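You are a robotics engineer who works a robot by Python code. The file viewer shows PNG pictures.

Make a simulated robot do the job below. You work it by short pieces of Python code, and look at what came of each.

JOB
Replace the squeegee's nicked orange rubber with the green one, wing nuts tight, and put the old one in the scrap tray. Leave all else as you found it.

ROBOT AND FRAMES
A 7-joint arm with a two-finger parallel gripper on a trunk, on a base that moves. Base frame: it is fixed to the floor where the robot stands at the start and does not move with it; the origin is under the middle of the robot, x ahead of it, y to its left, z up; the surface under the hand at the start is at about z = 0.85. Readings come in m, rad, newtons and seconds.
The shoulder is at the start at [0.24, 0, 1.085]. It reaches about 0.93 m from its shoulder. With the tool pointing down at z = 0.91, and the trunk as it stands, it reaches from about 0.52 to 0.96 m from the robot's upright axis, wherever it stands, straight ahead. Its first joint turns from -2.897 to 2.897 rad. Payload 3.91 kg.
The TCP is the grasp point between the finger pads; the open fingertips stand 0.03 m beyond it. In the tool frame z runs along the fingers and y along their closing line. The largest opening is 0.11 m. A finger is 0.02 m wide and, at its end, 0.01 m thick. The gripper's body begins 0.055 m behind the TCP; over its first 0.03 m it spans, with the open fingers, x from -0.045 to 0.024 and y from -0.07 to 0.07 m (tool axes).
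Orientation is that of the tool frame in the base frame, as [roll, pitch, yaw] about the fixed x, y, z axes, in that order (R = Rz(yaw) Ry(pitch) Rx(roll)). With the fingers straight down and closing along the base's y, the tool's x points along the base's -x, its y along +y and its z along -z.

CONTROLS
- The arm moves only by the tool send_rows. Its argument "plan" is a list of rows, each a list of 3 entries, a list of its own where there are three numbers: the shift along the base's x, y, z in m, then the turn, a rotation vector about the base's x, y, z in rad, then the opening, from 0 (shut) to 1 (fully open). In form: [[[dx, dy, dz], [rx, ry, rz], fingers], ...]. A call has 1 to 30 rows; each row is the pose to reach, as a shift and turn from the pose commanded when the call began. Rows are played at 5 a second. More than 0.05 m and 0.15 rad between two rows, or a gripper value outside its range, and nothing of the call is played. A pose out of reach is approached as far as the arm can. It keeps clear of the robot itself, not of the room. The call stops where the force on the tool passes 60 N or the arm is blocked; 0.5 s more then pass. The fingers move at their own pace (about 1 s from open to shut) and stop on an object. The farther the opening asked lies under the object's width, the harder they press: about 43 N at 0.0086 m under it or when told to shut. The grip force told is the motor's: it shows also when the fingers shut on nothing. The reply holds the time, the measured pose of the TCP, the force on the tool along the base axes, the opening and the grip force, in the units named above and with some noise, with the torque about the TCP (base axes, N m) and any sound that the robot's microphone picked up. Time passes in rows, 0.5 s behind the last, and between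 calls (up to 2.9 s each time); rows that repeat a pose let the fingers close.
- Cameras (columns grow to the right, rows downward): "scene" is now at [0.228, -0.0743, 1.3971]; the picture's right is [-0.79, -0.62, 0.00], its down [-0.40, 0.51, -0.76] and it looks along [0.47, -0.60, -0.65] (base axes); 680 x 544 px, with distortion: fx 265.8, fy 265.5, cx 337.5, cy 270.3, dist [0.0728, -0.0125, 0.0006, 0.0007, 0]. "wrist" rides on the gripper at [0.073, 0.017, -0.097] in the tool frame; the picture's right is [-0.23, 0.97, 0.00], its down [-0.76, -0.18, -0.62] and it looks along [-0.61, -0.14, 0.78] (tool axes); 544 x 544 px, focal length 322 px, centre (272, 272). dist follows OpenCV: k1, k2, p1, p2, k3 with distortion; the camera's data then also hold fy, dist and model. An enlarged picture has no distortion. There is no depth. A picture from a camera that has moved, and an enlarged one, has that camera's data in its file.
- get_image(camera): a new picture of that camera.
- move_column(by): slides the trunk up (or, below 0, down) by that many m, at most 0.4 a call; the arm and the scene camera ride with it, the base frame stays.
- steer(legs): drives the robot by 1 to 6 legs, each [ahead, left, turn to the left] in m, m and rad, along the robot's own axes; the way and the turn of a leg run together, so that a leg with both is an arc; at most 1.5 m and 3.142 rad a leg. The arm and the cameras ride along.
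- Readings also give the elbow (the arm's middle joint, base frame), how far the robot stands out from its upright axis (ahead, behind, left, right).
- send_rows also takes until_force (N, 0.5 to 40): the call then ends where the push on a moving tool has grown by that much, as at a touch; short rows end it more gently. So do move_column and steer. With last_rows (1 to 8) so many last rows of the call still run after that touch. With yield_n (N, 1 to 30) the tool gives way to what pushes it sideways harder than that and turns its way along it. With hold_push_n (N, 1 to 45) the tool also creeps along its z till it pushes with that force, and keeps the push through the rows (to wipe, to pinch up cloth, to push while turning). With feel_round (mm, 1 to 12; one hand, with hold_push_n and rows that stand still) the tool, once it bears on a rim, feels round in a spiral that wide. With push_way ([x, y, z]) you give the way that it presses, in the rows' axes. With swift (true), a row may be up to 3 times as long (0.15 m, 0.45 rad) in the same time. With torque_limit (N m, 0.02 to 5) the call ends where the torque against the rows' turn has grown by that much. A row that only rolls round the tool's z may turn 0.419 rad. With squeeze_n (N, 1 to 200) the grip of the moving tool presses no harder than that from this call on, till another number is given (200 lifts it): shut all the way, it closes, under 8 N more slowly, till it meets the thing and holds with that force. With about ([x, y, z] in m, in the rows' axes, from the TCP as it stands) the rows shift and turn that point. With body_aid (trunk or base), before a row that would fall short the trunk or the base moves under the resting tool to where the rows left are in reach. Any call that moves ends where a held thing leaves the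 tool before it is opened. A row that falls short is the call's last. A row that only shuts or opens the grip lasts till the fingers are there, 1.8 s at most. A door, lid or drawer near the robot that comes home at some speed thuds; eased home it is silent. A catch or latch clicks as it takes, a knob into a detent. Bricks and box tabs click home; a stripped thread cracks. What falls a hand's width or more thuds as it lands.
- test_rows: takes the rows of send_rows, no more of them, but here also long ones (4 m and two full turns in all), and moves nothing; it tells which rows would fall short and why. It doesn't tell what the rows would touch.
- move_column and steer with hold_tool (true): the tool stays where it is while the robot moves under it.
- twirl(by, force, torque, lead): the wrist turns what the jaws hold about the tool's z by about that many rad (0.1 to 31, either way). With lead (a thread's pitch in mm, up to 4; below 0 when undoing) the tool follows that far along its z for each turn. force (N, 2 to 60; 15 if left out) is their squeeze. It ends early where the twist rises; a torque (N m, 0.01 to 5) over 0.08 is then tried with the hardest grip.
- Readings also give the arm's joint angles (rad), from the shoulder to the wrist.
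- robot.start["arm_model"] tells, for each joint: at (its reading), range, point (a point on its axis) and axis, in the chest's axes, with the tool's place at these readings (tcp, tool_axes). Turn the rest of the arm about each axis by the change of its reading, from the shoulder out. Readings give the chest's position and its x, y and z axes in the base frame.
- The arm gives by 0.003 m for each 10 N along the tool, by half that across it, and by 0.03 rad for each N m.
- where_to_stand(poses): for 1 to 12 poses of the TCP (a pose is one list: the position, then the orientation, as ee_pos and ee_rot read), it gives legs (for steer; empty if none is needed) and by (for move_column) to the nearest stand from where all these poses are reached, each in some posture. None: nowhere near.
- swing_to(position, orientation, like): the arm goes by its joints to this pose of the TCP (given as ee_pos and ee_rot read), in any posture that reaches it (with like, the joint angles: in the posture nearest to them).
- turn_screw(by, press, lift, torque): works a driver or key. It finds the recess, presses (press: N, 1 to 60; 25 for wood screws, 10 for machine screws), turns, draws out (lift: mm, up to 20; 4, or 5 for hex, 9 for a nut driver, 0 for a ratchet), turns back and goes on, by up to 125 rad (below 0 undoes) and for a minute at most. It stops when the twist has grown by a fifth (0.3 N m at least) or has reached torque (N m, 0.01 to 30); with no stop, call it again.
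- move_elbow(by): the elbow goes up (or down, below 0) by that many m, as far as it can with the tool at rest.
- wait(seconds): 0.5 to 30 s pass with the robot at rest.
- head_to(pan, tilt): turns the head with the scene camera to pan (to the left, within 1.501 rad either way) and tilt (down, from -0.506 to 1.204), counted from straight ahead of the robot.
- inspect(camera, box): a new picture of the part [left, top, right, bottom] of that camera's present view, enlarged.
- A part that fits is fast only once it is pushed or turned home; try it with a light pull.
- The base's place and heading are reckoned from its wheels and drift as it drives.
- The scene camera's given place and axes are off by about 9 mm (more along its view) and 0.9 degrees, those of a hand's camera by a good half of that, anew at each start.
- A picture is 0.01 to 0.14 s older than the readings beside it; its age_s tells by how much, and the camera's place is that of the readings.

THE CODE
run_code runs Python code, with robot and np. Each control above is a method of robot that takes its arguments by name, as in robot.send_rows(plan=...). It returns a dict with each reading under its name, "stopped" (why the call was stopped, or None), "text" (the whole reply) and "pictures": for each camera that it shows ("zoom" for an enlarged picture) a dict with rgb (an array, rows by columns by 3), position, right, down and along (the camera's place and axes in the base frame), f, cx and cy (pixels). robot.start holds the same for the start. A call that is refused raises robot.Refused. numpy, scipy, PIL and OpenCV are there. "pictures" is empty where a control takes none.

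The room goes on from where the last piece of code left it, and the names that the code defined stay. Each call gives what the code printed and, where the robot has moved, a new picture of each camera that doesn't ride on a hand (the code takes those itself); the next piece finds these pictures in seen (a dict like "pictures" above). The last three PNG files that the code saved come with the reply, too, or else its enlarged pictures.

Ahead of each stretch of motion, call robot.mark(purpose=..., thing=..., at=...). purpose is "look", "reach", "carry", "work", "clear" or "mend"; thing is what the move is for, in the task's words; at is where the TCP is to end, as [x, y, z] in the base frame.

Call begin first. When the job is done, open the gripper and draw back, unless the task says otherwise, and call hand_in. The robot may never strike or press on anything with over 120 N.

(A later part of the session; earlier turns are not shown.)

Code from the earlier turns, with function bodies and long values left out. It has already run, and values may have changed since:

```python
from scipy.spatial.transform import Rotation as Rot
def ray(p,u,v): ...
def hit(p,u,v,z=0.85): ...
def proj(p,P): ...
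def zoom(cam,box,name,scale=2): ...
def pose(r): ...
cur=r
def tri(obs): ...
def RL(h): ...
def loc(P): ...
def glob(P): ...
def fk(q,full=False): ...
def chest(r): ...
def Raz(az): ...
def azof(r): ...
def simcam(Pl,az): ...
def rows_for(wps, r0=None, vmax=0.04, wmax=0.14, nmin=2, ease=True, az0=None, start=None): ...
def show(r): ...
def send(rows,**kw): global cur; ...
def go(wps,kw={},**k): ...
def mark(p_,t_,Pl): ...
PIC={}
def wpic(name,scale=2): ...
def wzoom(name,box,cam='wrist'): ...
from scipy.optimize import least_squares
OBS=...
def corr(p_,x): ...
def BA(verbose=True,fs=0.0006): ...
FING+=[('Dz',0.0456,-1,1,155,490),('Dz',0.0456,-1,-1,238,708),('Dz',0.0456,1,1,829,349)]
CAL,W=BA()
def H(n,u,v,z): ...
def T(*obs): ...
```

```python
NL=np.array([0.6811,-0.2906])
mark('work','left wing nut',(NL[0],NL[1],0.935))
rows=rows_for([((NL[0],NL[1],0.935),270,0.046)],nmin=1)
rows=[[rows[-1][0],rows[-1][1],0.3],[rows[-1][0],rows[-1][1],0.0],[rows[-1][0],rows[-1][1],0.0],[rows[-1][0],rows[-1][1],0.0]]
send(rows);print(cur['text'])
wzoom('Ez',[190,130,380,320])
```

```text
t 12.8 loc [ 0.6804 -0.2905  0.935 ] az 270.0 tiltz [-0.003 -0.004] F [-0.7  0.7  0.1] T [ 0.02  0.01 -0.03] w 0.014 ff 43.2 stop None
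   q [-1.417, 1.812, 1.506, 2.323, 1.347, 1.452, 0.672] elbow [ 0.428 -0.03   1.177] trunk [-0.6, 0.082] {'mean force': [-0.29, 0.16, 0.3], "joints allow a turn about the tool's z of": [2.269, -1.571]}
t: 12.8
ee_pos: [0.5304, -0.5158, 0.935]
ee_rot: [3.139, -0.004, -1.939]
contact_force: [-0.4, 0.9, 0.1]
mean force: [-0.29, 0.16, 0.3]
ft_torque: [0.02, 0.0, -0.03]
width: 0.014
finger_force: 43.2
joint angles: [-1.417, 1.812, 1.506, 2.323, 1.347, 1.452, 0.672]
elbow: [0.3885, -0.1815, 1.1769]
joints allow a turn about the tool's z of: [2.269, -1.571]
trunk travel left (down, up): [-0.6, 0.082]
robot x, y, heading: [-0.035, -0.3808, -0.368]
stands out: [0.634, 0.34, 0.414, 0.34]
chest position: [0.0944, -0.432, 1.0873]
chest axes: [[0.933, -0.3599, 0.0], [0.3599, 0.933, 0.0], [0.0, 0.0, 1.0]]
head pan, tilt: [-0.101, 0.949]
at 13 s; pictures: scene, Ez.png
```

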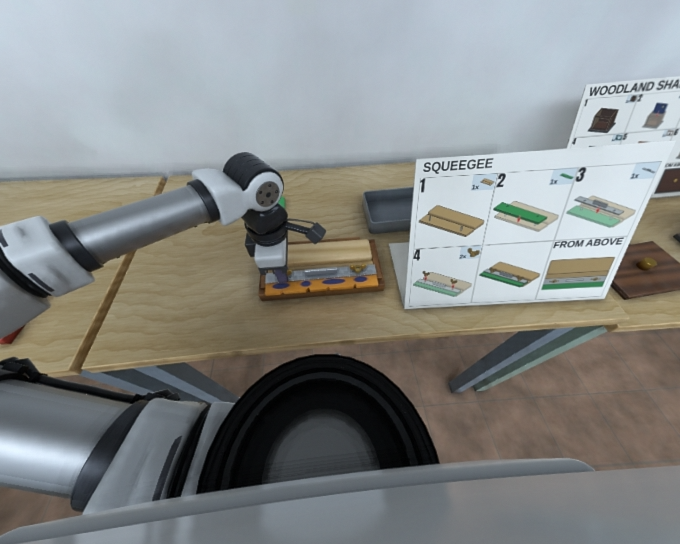

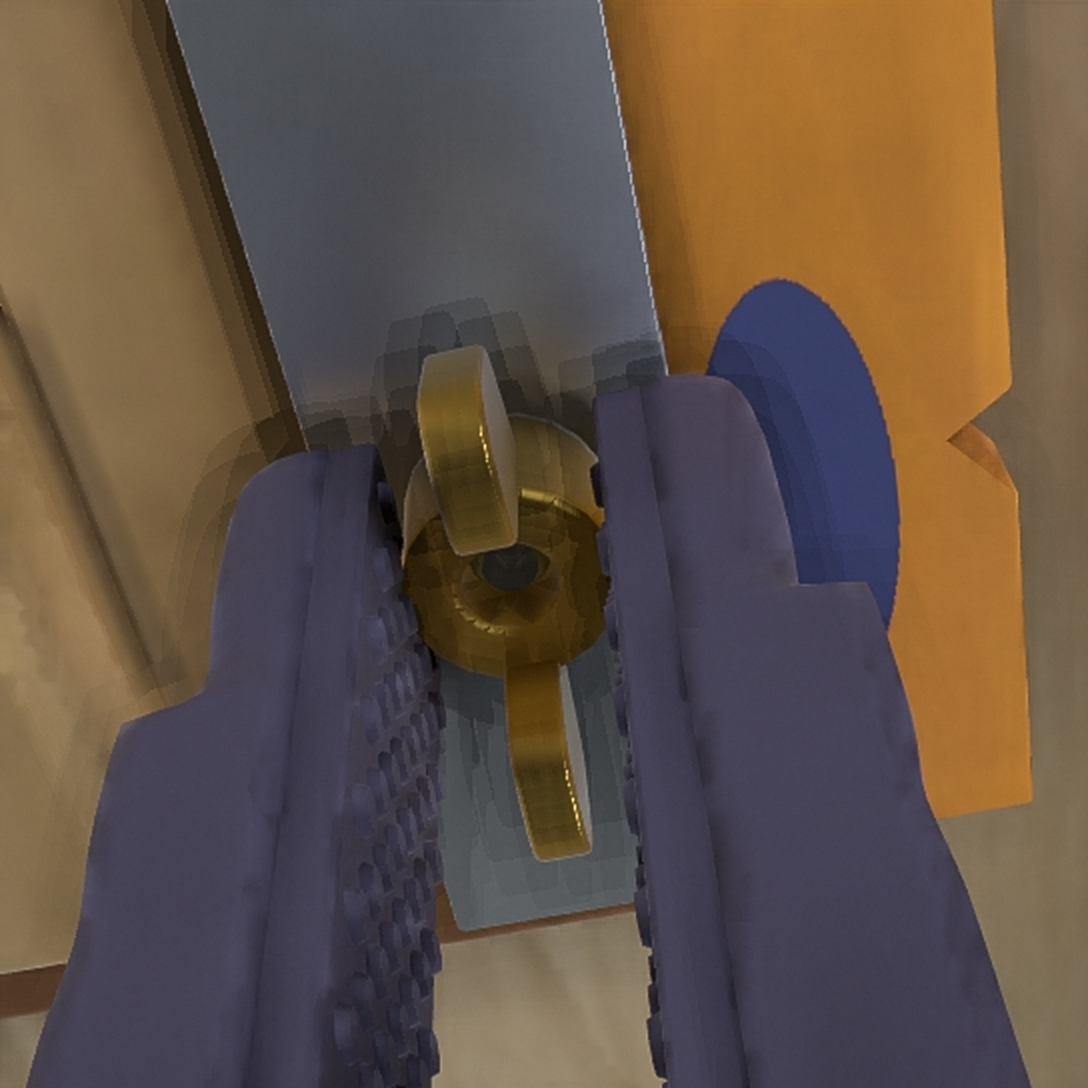

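```python
def roll_rows(ang,dz=0,g=0.0,step=0.36,dxy=(0,0)):
    n=max(1,int(np.ceil(abs(ang)/step)))
    while True:
        x=np.arange(1,n+1)/n
        if n>3: x=0.7*x+0.3*(3*x**2-2*x**3)
        if np.abs(np.diff(np.r_[0,x])*ang).max()<=0.41:break
        n+=1
    d=glob([dxy[0],dxy[1],0])
    return [[[float(d[0]*xi),float(d[1]*xi),float(dz*xi)],[0,0,float(ang*xi)],g] for xi in x]
print(robot.test_rows(plan=roll_rows(np.pi,0.0005))['text'])
send([[[0,0,0],[0,0,0.06],0],[[0,0,0],[0,0,0.12],0]],torque_limit=1.5)
wzoom('Fz',[190,130,380,320])
```

```text
every row is in reach
t 13.5 loc [ 0.6804 -0.2905  0.9351] az 276.7 tiltz [-0.001 -0.004] F [-0.4  0.3 -0.4] T [ 0.01 -0.04 -0.1 ] w 0.014 ff 42.7 stop None
   q [-1.419, 1.822, 1.511, 2.323, 1.342, 1.442, 0.559] elbow [ 0.431 -0.032  1.177] trunk [-0.6, 0.082] {"joints allow a turn about the tool's z of": [2.443, -1.396]}
at 14 s; pictures: scene, Fz.png
```

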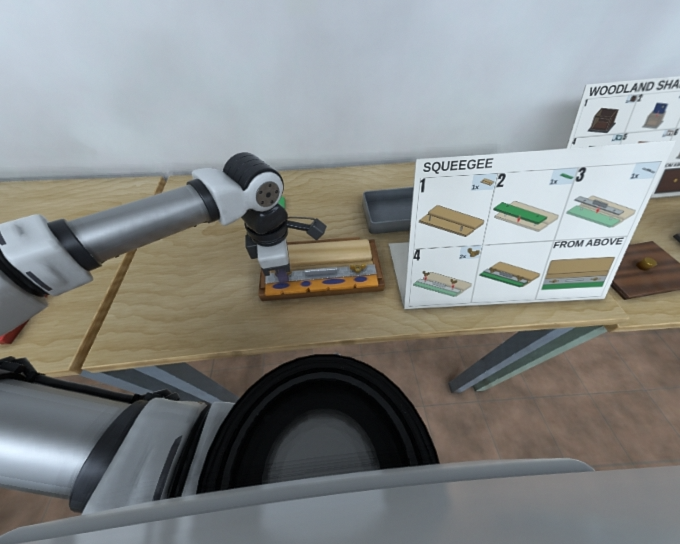

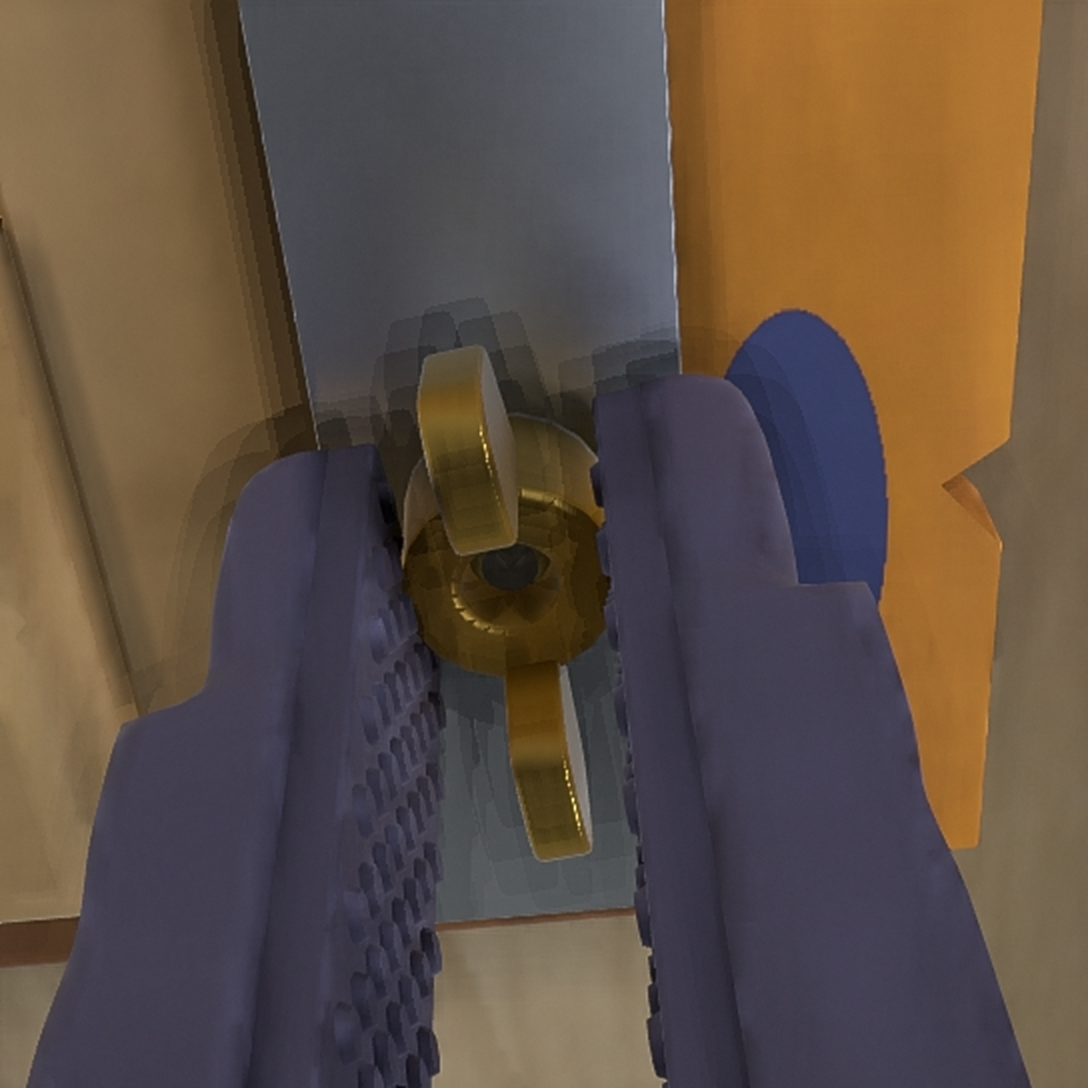

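```python
rows=roll_rows(np.pi-0.12,0.0005);rows+=[rows[-1]]*2
send(rows)
wzoom('Gz',[190,130,380,320]);wpic('G');wzoom('sG',[255,225,390,310],'scene')
```

```text
t 15.8 loc [ 0.6813 -0.2919  0.9354] az 90.1 tiltz [ 0.002 -0.002] F [ 2.7 -8.6 -0.7] T [-0.25  0.06  0.  ] w 0.014 ff 42.8 stop None
   q [-1.421, 1.901, 1.538, 2.325, 1.306, 1.368, -2.457] elbow [ 0.427 -0.034  1.205] trunk [-0.6, 0.082] {'mean force': [0.11, -7.93, -0.16], "joints allow a turn about the tool's z of": [5.411, -0.524]}
at 16 s; pictures: scene, Gz.png, G.png, sG.png
```

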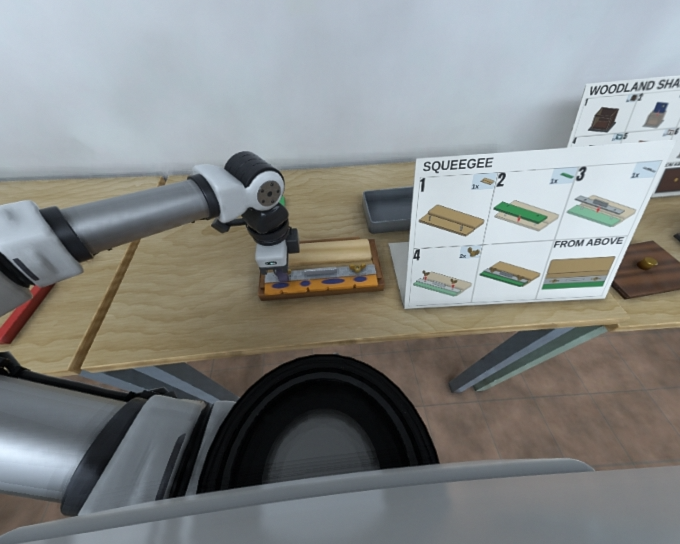

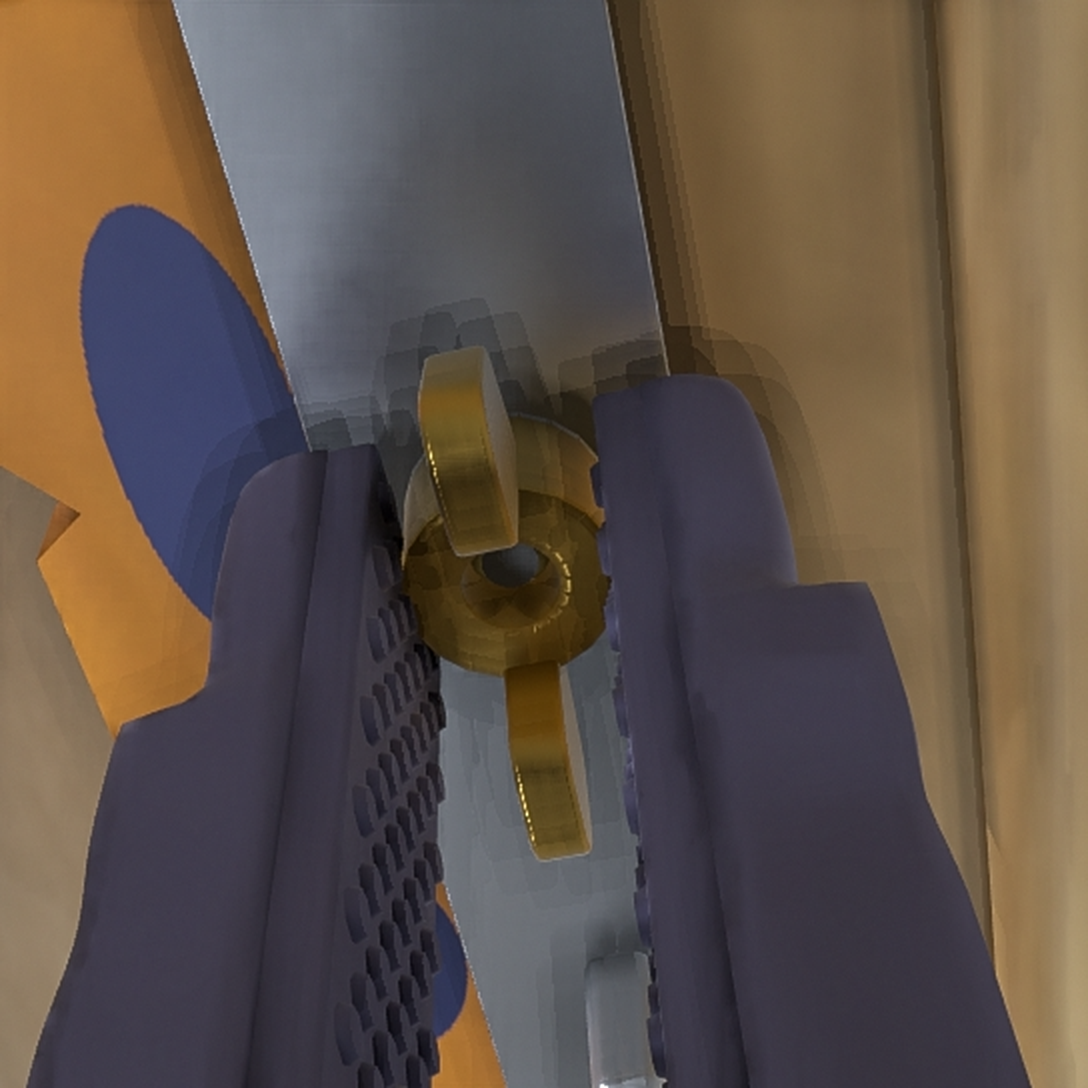

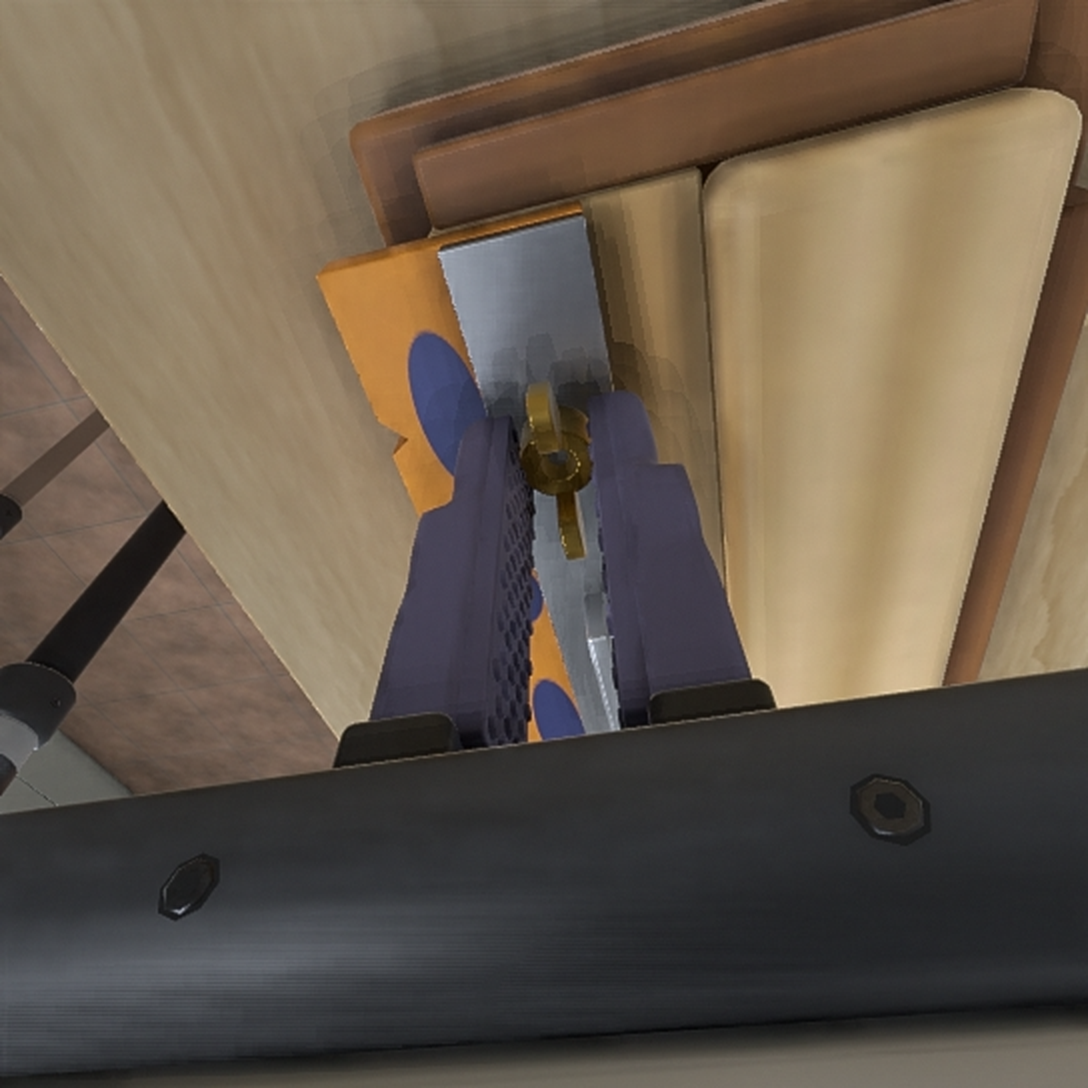

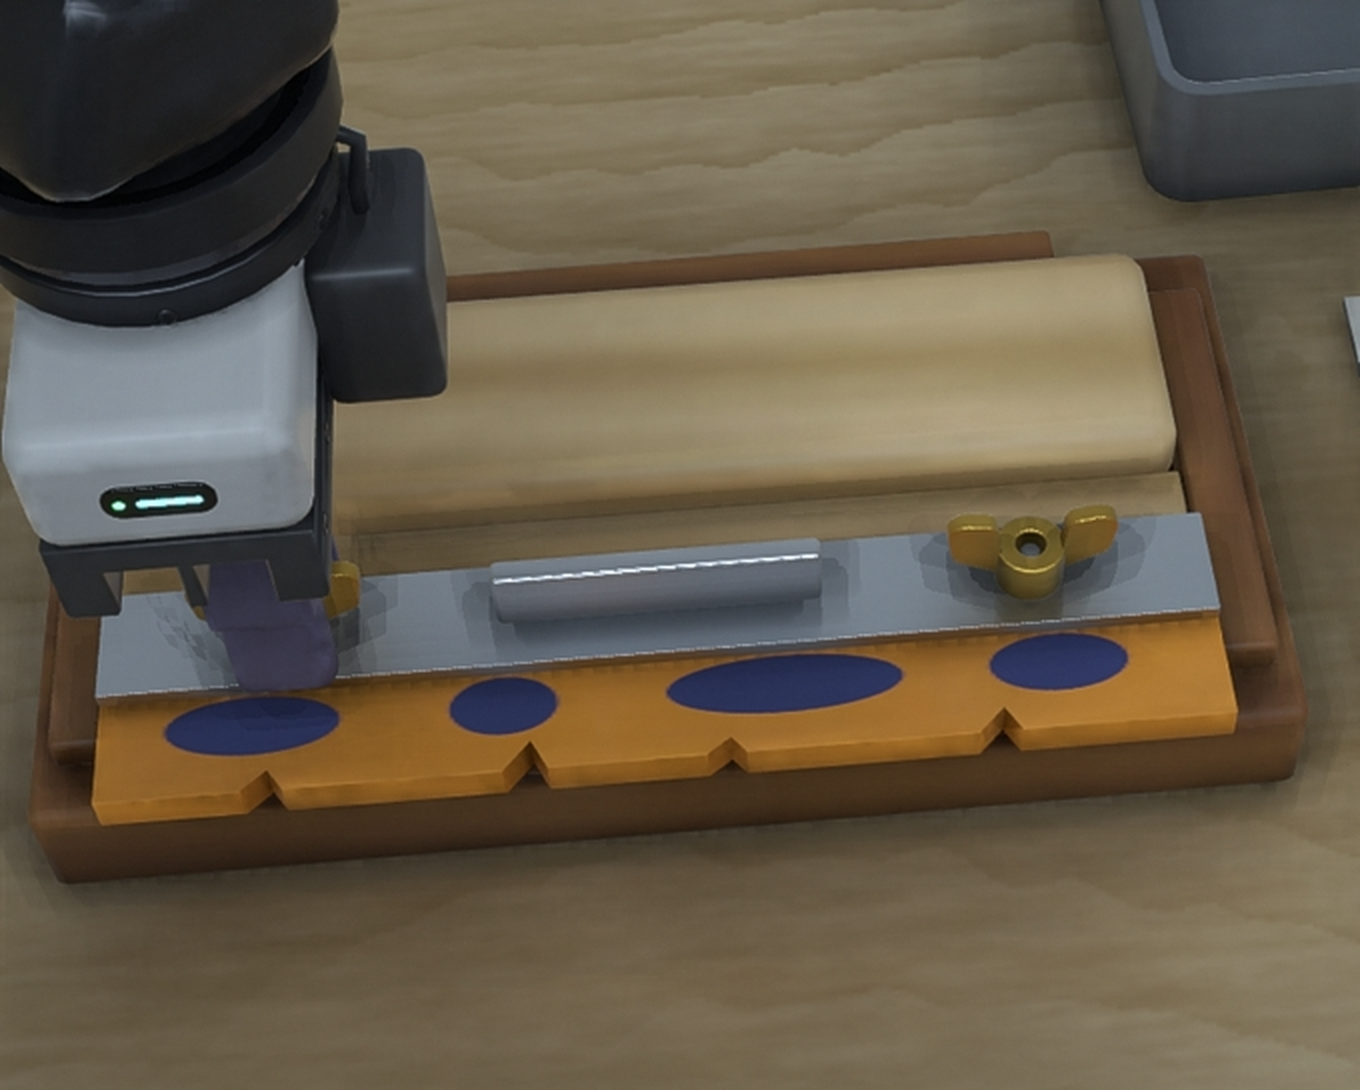

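```python
print('studR',T(('Az',629,510),('BR',575,487)),'studL',T(('BL',677,493),('Cz',479,422),('Dz',502,574)))
OPEN=0.049/0.11
def addrows(rows,more):
    # append rows given relative to the last pose (vertical-axis turns only)
    b=rows[-1] if rows else [[0,0,0],[0,0,0],0]
    return rows+[[[b[0][i]+m[0][i] for i in range(3)],[0,0,b[1][2]+m[1][2]],m[2]] for m in more]
def hold(g,n=1,dz=0): return [[[0,0,dz],[0,0,0],g] for _ in range(n)]
def stroke(sgn,dz,dxy=(0,0),dzback=0,back=np.pi,ang=np.pi,tail=2,**kw):
    rows=hold(OPEN)
    rows=addrows(rows,roll_rows(-sgn*back,dzback,OPEN,dxy=dxy))
    rows=addrows(rows,hold(OPEN))
    rows=addrows(rows,hold(0.0))
    rows=addrows(rows,roll_rows(sgn*ang,dz,0.0))
    rows=addrows(rows,hold(0.0,tail))
    r_=send(rows,**kw)
    if 'mean force' in r_: print('   meanF',loc(r_['mean force']).round(2))
    return r_
stroke(+1,0.0005,dxy=(0.0003,-0.0004));wzoom('Hz',[230,180,326,276])
stroke(+1,0.0005);wzoom('Iz',[230,180,326,276])
```

```text
studR (array([ 0.68  , -0.4509,  0.912 ]), [0.0001, 0.0001]) studL (array([ 0.6812, -0.29  ,  0.9072]), [0.0002, 0.0002, 0.0001])
t 23.2 loc [ 0.6803 -0.2908  0.9343] az 90.1 tiltz [-0.001  0.007] F [ 1.1 -1.4  0.7] T [-0.09 -0.    0.  ] w 0.014 ff 43.4 stop None
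   q [-1.419, 1.904, 1.541, 2.327, 1.309, 1.37, -2.459] elbow [ 0.433 -0.038  1.206] trunk [-0.6, 0.082] {'mean force': [0.51, 0.57, 0.25], "joints allow a turn about the tool's z of": [5.411, -0.524]}
   meanF [0.27 0.72 0.25]
t 29.2 loc [ 0.6807 -0.2905  0.9375] az 90.0 tiltz [-0.001 -0.001] F [ 0.8 -3.2  0.6] T [-0.2   0.06 -0.02] w 0.014 ff 42.6 stop None
   q [-1.422, 1.909, 1.532, 2.323, 1.295, 1.368, -2.454] elbow [ 0.429 -0.039  1.204] trunk [-0.6, 0.082] {'mean force': [-1.04, -3.34, 0.4], "joints allow a turn about the tool's z of": [5.411, -0.524]}
   meanF [ 0.23 -3.49  0.4 ]
at 29 s; pictures: scene, Hz.png, Iz.png
```

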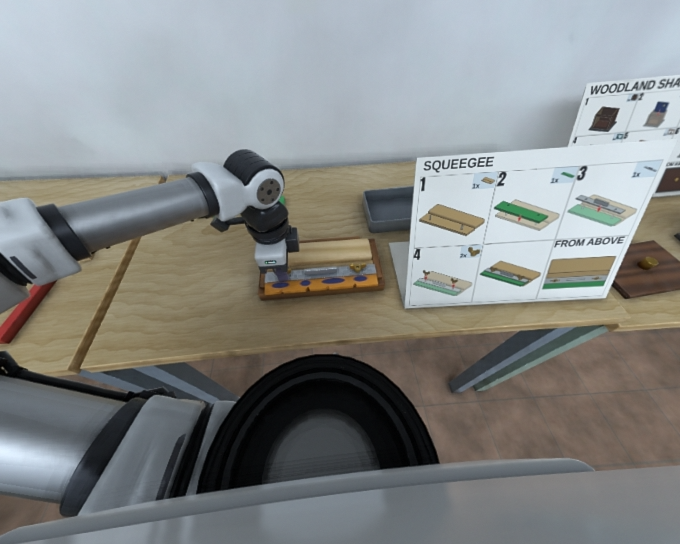

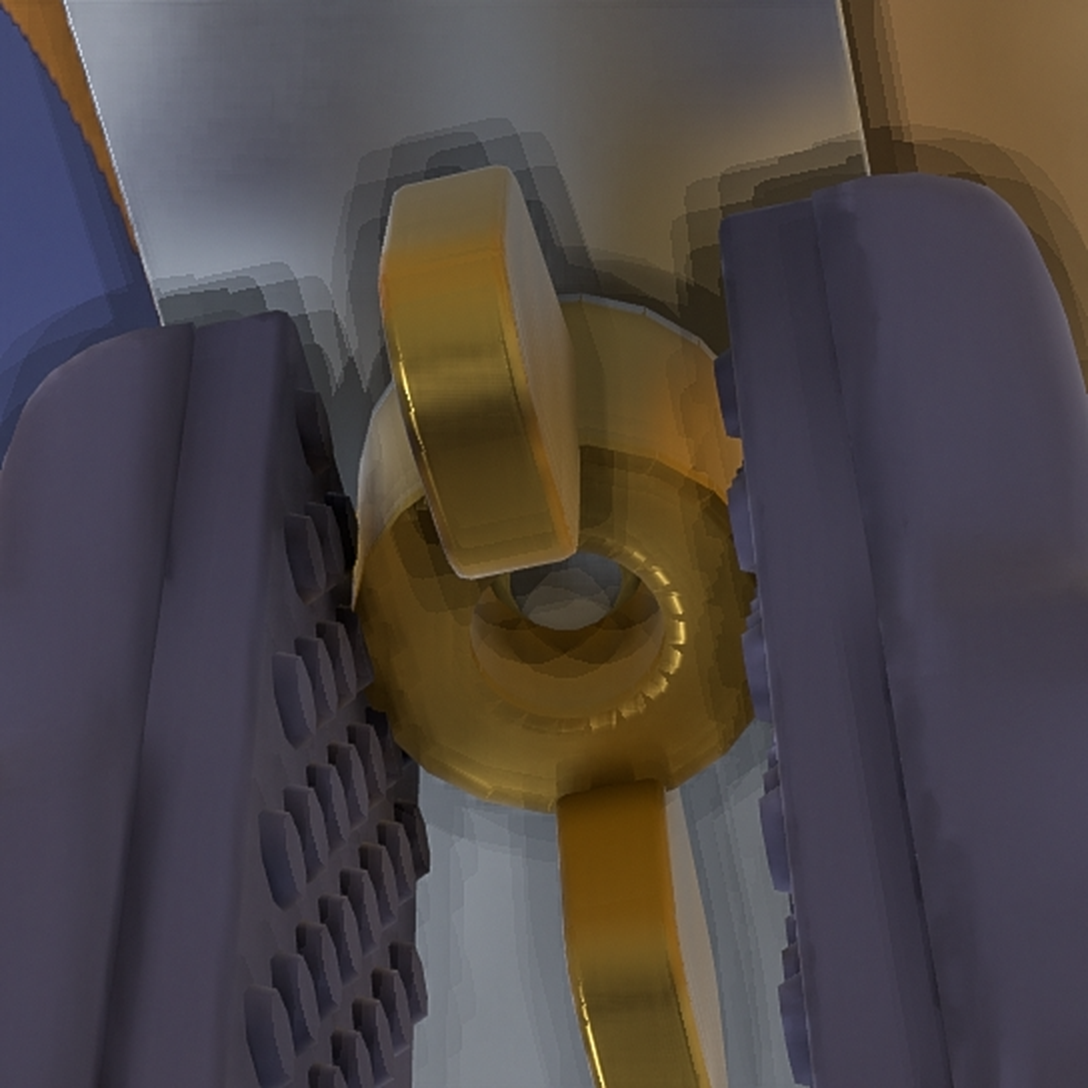

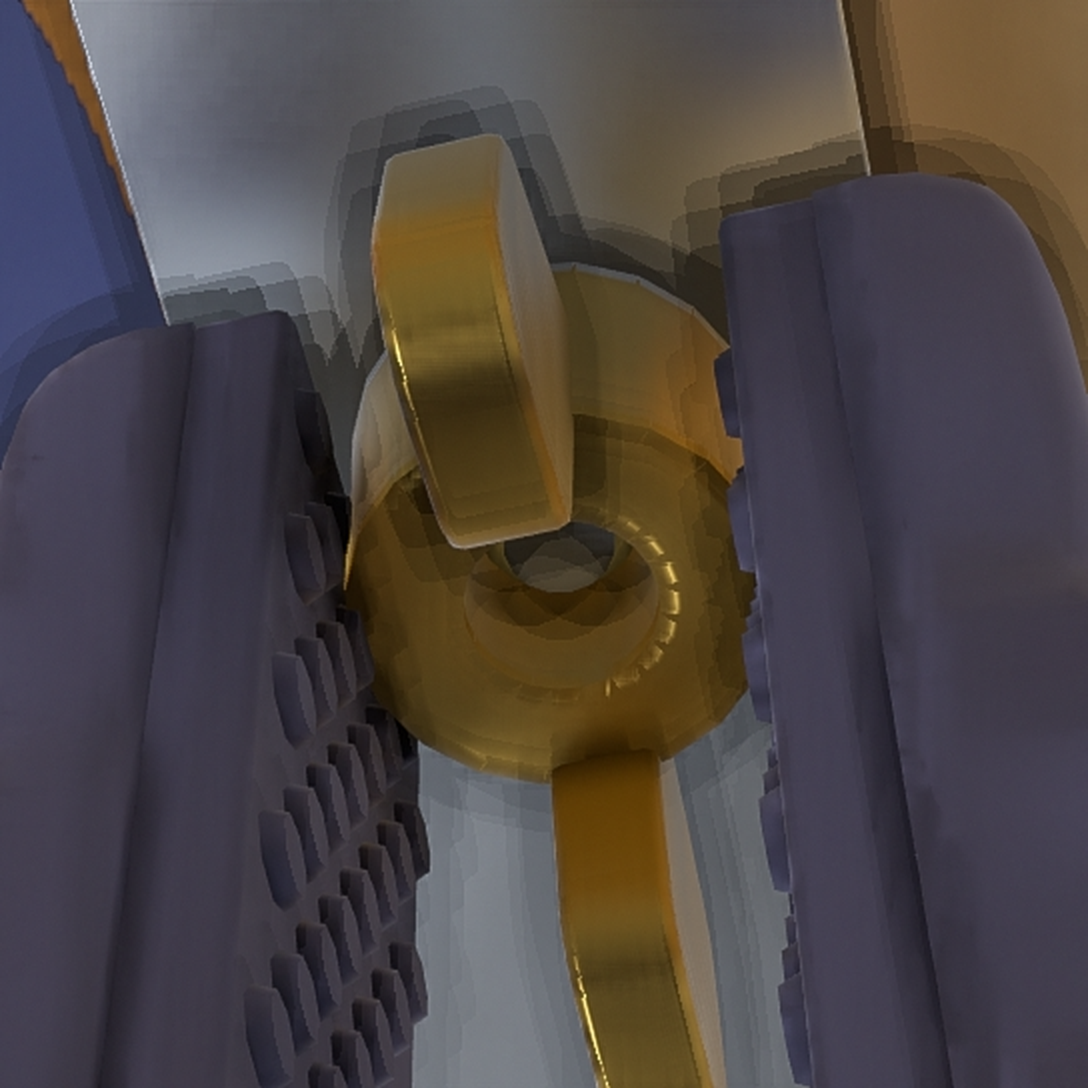

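```python
nL=3
first=True
for i in range(4):
    r_=stroke(+1,0.0014,dzback=0 if first else -0.0009,dxy=(0,-0.0002) if first else (0,0));first=False;nL+=1
    wzoom('J%d'%(i%2),[230,180,326,276])
    if r_['stopped'] or r_['mean force'][2]>-1.0 or abs(r_['width']-0.014)>0.002: break
print(nL);wzoom('sJ',[255,235,325,300],'scene')
```

```text
t 35.4 loc [ 0.6811 -0.2914  0.9376] az 89.9 tiltz [-0.001 -0.004] F [-0.5 -5.9  0.2] T [-0.05  0.09 -0.08] w 0.014 ff 43.3 stop None
   q [-1.421, 1.897, 1.531, 2.321, 1.3, 1.375, -2.452] elbow [ 0.429 -0.037  1.203] trunk [-0.6, 0.082] {'mean force': [-1.6, -5.98, 0.56], "joints allow a turn about the tool's z of": [5.411, -0.524]}
   meanF [ 0.66 -6.16  0.56]
4
at 35 s; pictures: scene, J0.png, sJ.png
```

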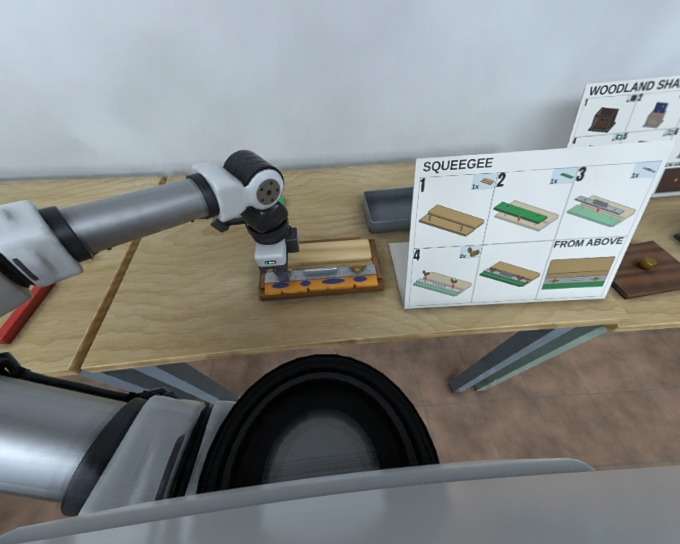

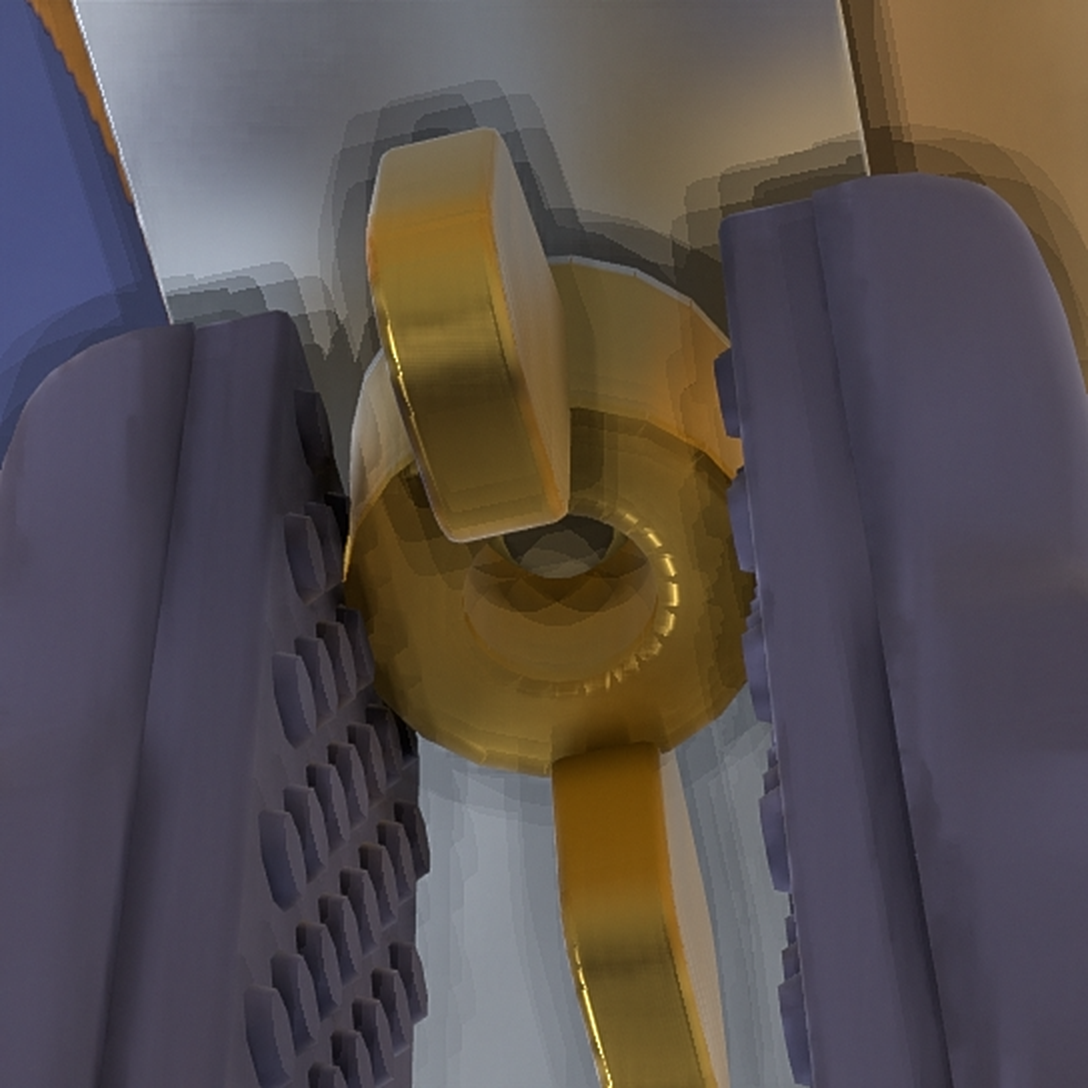

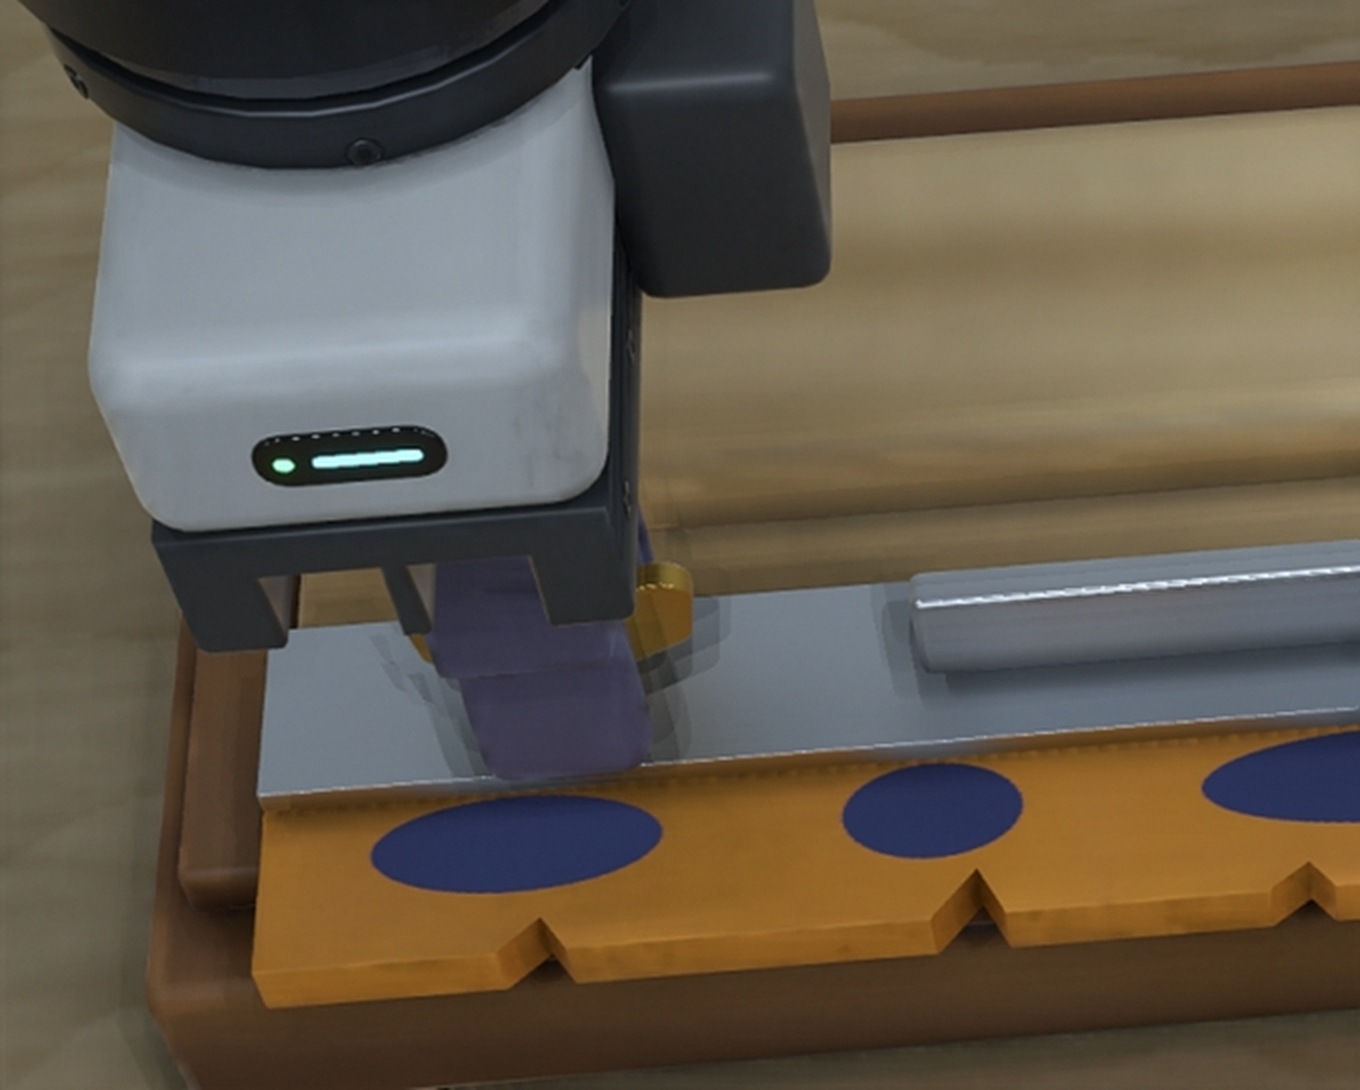

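```python
def adj(r_,k=0.5):
    f=loc(r_['mean force']);return tuple(np.clip(f[:2]*0.00015*k,-0.0007,0.0007))
ims=[]
for i in range(3):
    r_=stroke(+1,0.0005,dzback=-0.0009 if i==0 else 0,dxy=adj(cur));nL+=1
    wzoom('K%d'%i,[230,180,326,276])
    if r_['stopped'] or abs(r_['width']-0.014)>0.002: break
print(nL)
```

```text
t 42.2 loc [ 0.6811 -0.2915  0.9377] az 90.3 tiltz [-0.001 -0.   ] F [ 1.5 -2.8  2.4] T [ 0.04  0.04 -0.01] w 0.014 ff 43.0 stop None
   q [-1.417, 1.894, 1.534, 2.323, 1.309, 1.379, -2.463] elbow [ 0.429 -0.04   1.203] trunk [-0.6, 0.082] {'mean force': [-0.32, -3.47, 2.78], "joints allow a turn about the tool's z of": [5.411, -0.524]}
   meanF [ 0.95 -3.35  2.78]
t 48.6 loc [ 0.681  -0.291   0.9381] az 90.0 tiltz [-0.002 -0.001] F [ 0.2 -2.6  0.2] T [ 0.05  0.05 -0.06] w 0.014 ff 43.3 stop None
   q [-1.419, 1.895, 1.534, 2.321, 1.304, 1.377, -2.454] elbow [ 0.431 -0.038  1.206] trunk [-0.602, 0.08] {'mean force': [-0.56, -3.8, 0.53], "joints allow a turn about the tool's z of": [5.411, -0.524]}
   meanF [ 0.84 -3.75  0.53]
t 54.9 loc [ 0.679  -0.291   0.9385] az 90.0 tiltz [0.001 0.006] F [ 0.1 -0.1  0.8] T [-0.02  0.03  0.01] w 0.014 ff 42.4 stop None
   q [-1.417, 1.904, 1.532, 2.323, 1.302, 1.377, -2.454] elbow [ 0.43  -0.039  1.204] trunk [-0.602, 0.08] {'mean force': [0.05, -0.21, 0.54], "joints allow a turn about the tool's z of": [5.411, -0.524]}
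   meanF [ 0.12 -0.18  0.54]
7
at 55 s; pictures: scene, K0.png, K1.png, K2.png
```

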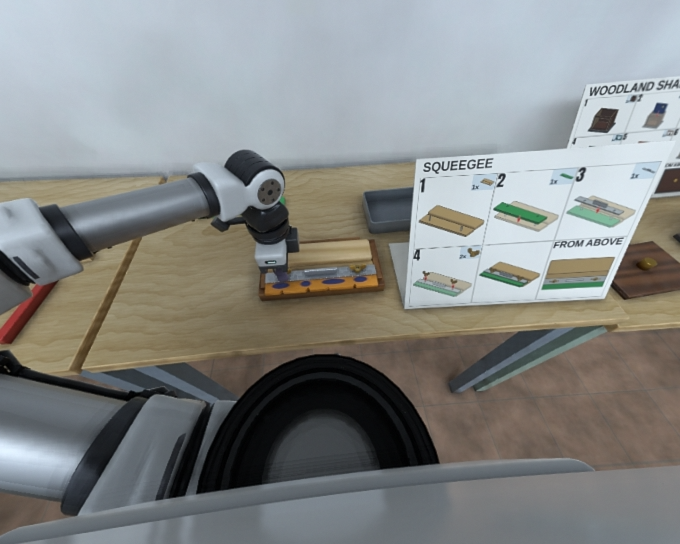

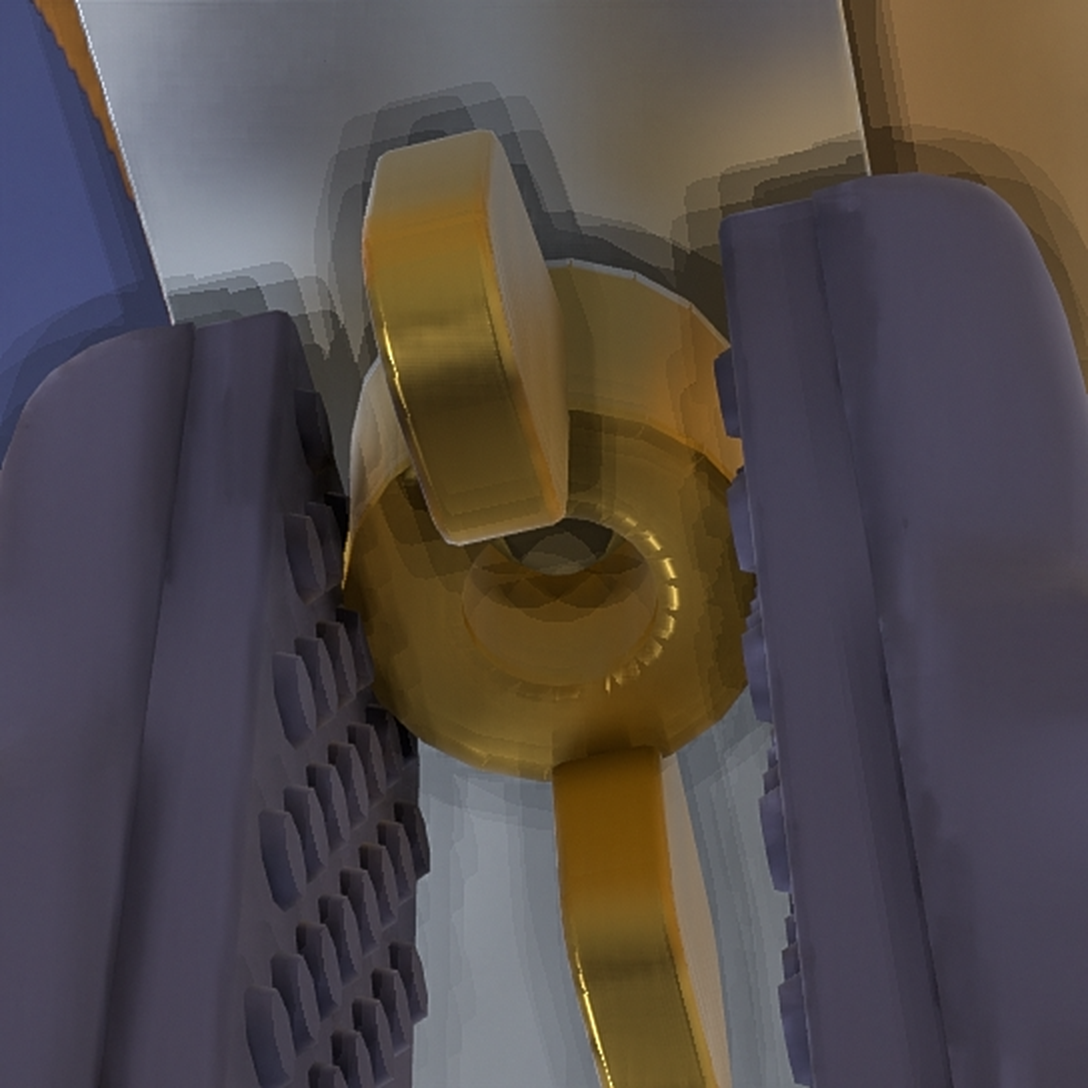

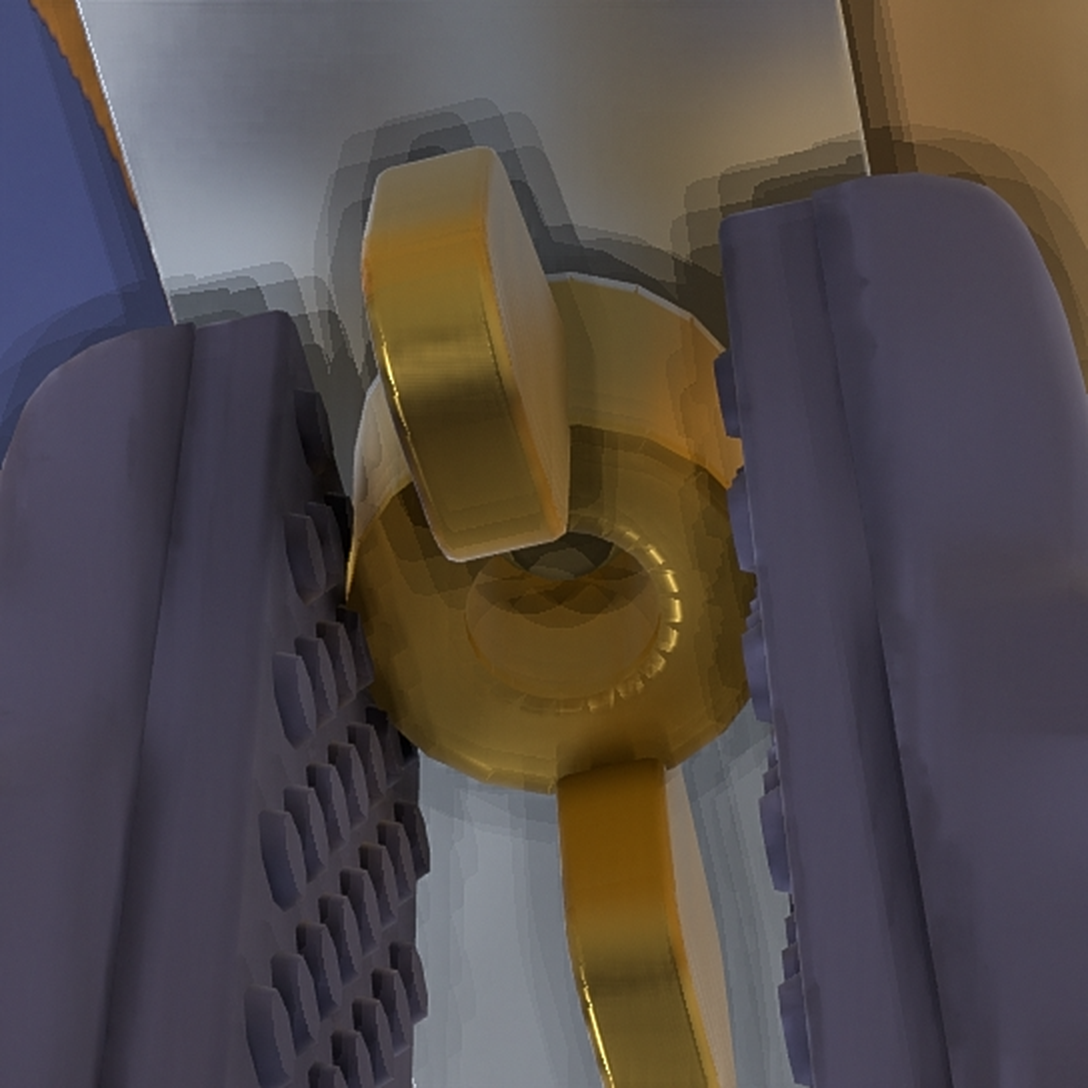

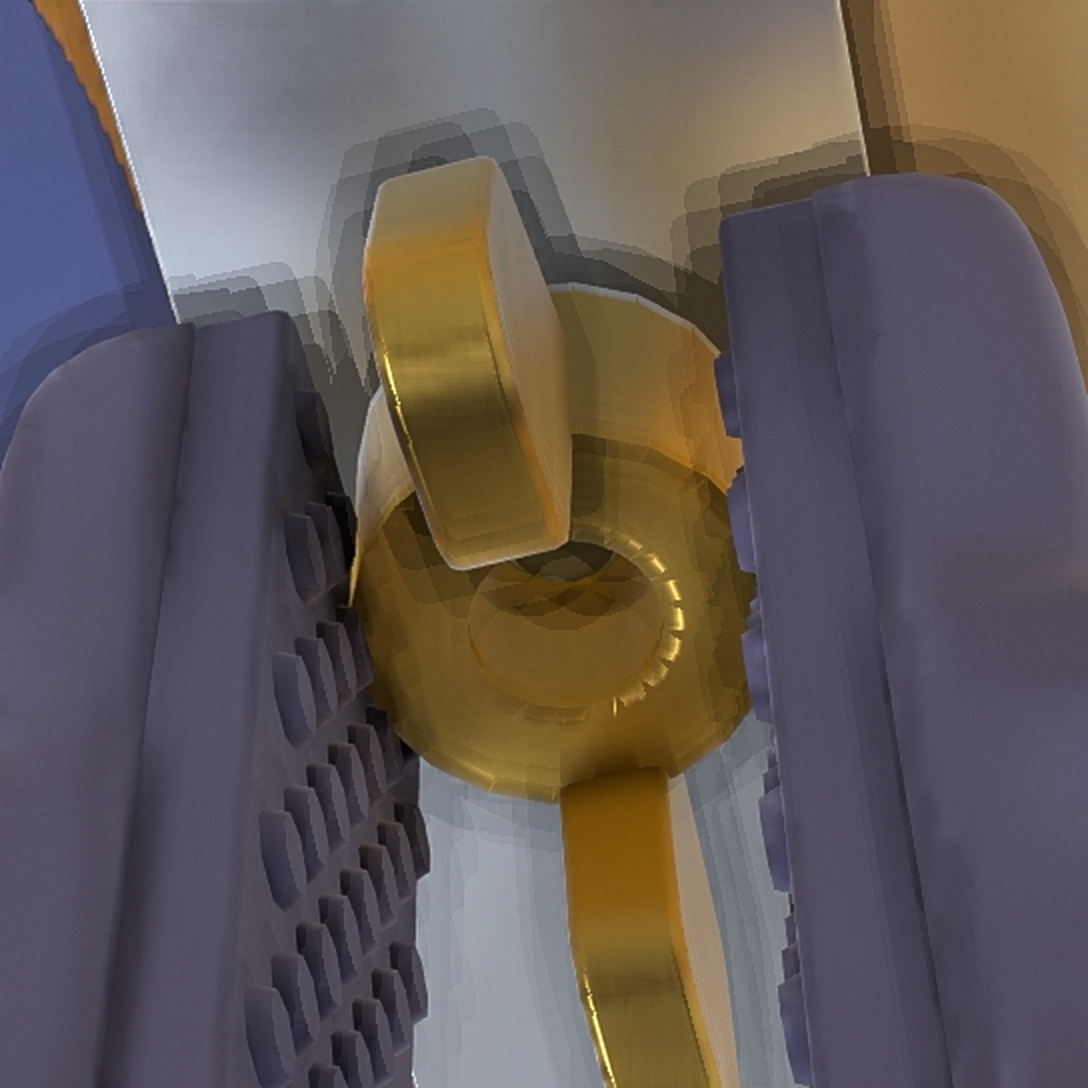

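```python
def pull(d=0.003,n=4,f=2.0):
    z0=cur['ee_pos'][2]
    rows=[[[0,0,d*(i+1)/n],[0,0,0],0.0] for i in range(n)];rows+=[rows[-1]]*2
    r_=send(rows,until_force=f);print('   rose',round(r_['ee_pos'][2]-z0,4));return r_
r_=pull();print(r_['text'])
wzoom('Lz',[230,180,326,276]);wzoom('sL',[255,235,325,300],'scene')
```

```text
t 56.0 loc [ 0.679  -0.291   0.9385] az 89.8 tiltz [0.002 0.006] F [-0.5 -0.6  0.3] T [0.04 0.01 0.03] w 0.014 ff 43.0 stop stopped in row 3: the force on the tool changed by as much as was asked; the commanded pose now lies on the row's line, as far along as the tool got
   q [-1.417, 1.904, 1.532, 2.323, 1.302, 1.377, -2.452] elbow [ 0.43  -0.039  1.204] trunk [-0.601, 0.081] {"joints allow a turn about the tool's z of": [5.411, -0.524], 'stopped in row 3': "the force on the tool changed by as much as was asked; the commanded pose now lies on the row's line, as far along as the tool got"}
   rose 0.0
t: 56.0
ee_pos: [0.5288, -0.5158, 0.9385]
ee_rot: [3.14, -0.006, 1.2]
contact_force: [-0.7, -0.4, 0.3]
ft_torque: [0.04, -0.01, 0.03]
width: 0.014
finger_force: 43.0
joint angles: [-1.417, 1.904, 1.532, 2.323, 1.302, 1.377, -2.452]
elbow: [0.3867, -0.191, 1.2044]
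joints allow a turn about the tool's z of: [5.411, -0.524]
trunk travel left (down, up): [-0.601, 0.081]
robot x, y, heading: [-0.035, -0.3808, -0.368]
stands out: [0.634, 0.34, 0.407, 0.34]
chest position: [0.0923, -0.4317, 1.0851]
chest axes: [[0.933, -0.3599, 0.0], [0.3599, 0.933, 0.0], [0.0, 0.0, 1.0]]
head pan, tilt: [-0.101, 0.949]
stopped in row 3: the force on the tool changed by as much as was asked; the commanded pose now lies on the row's line, as far along as the tool got
at 56 s; pictures: scene, Lz.png, sL.png
```

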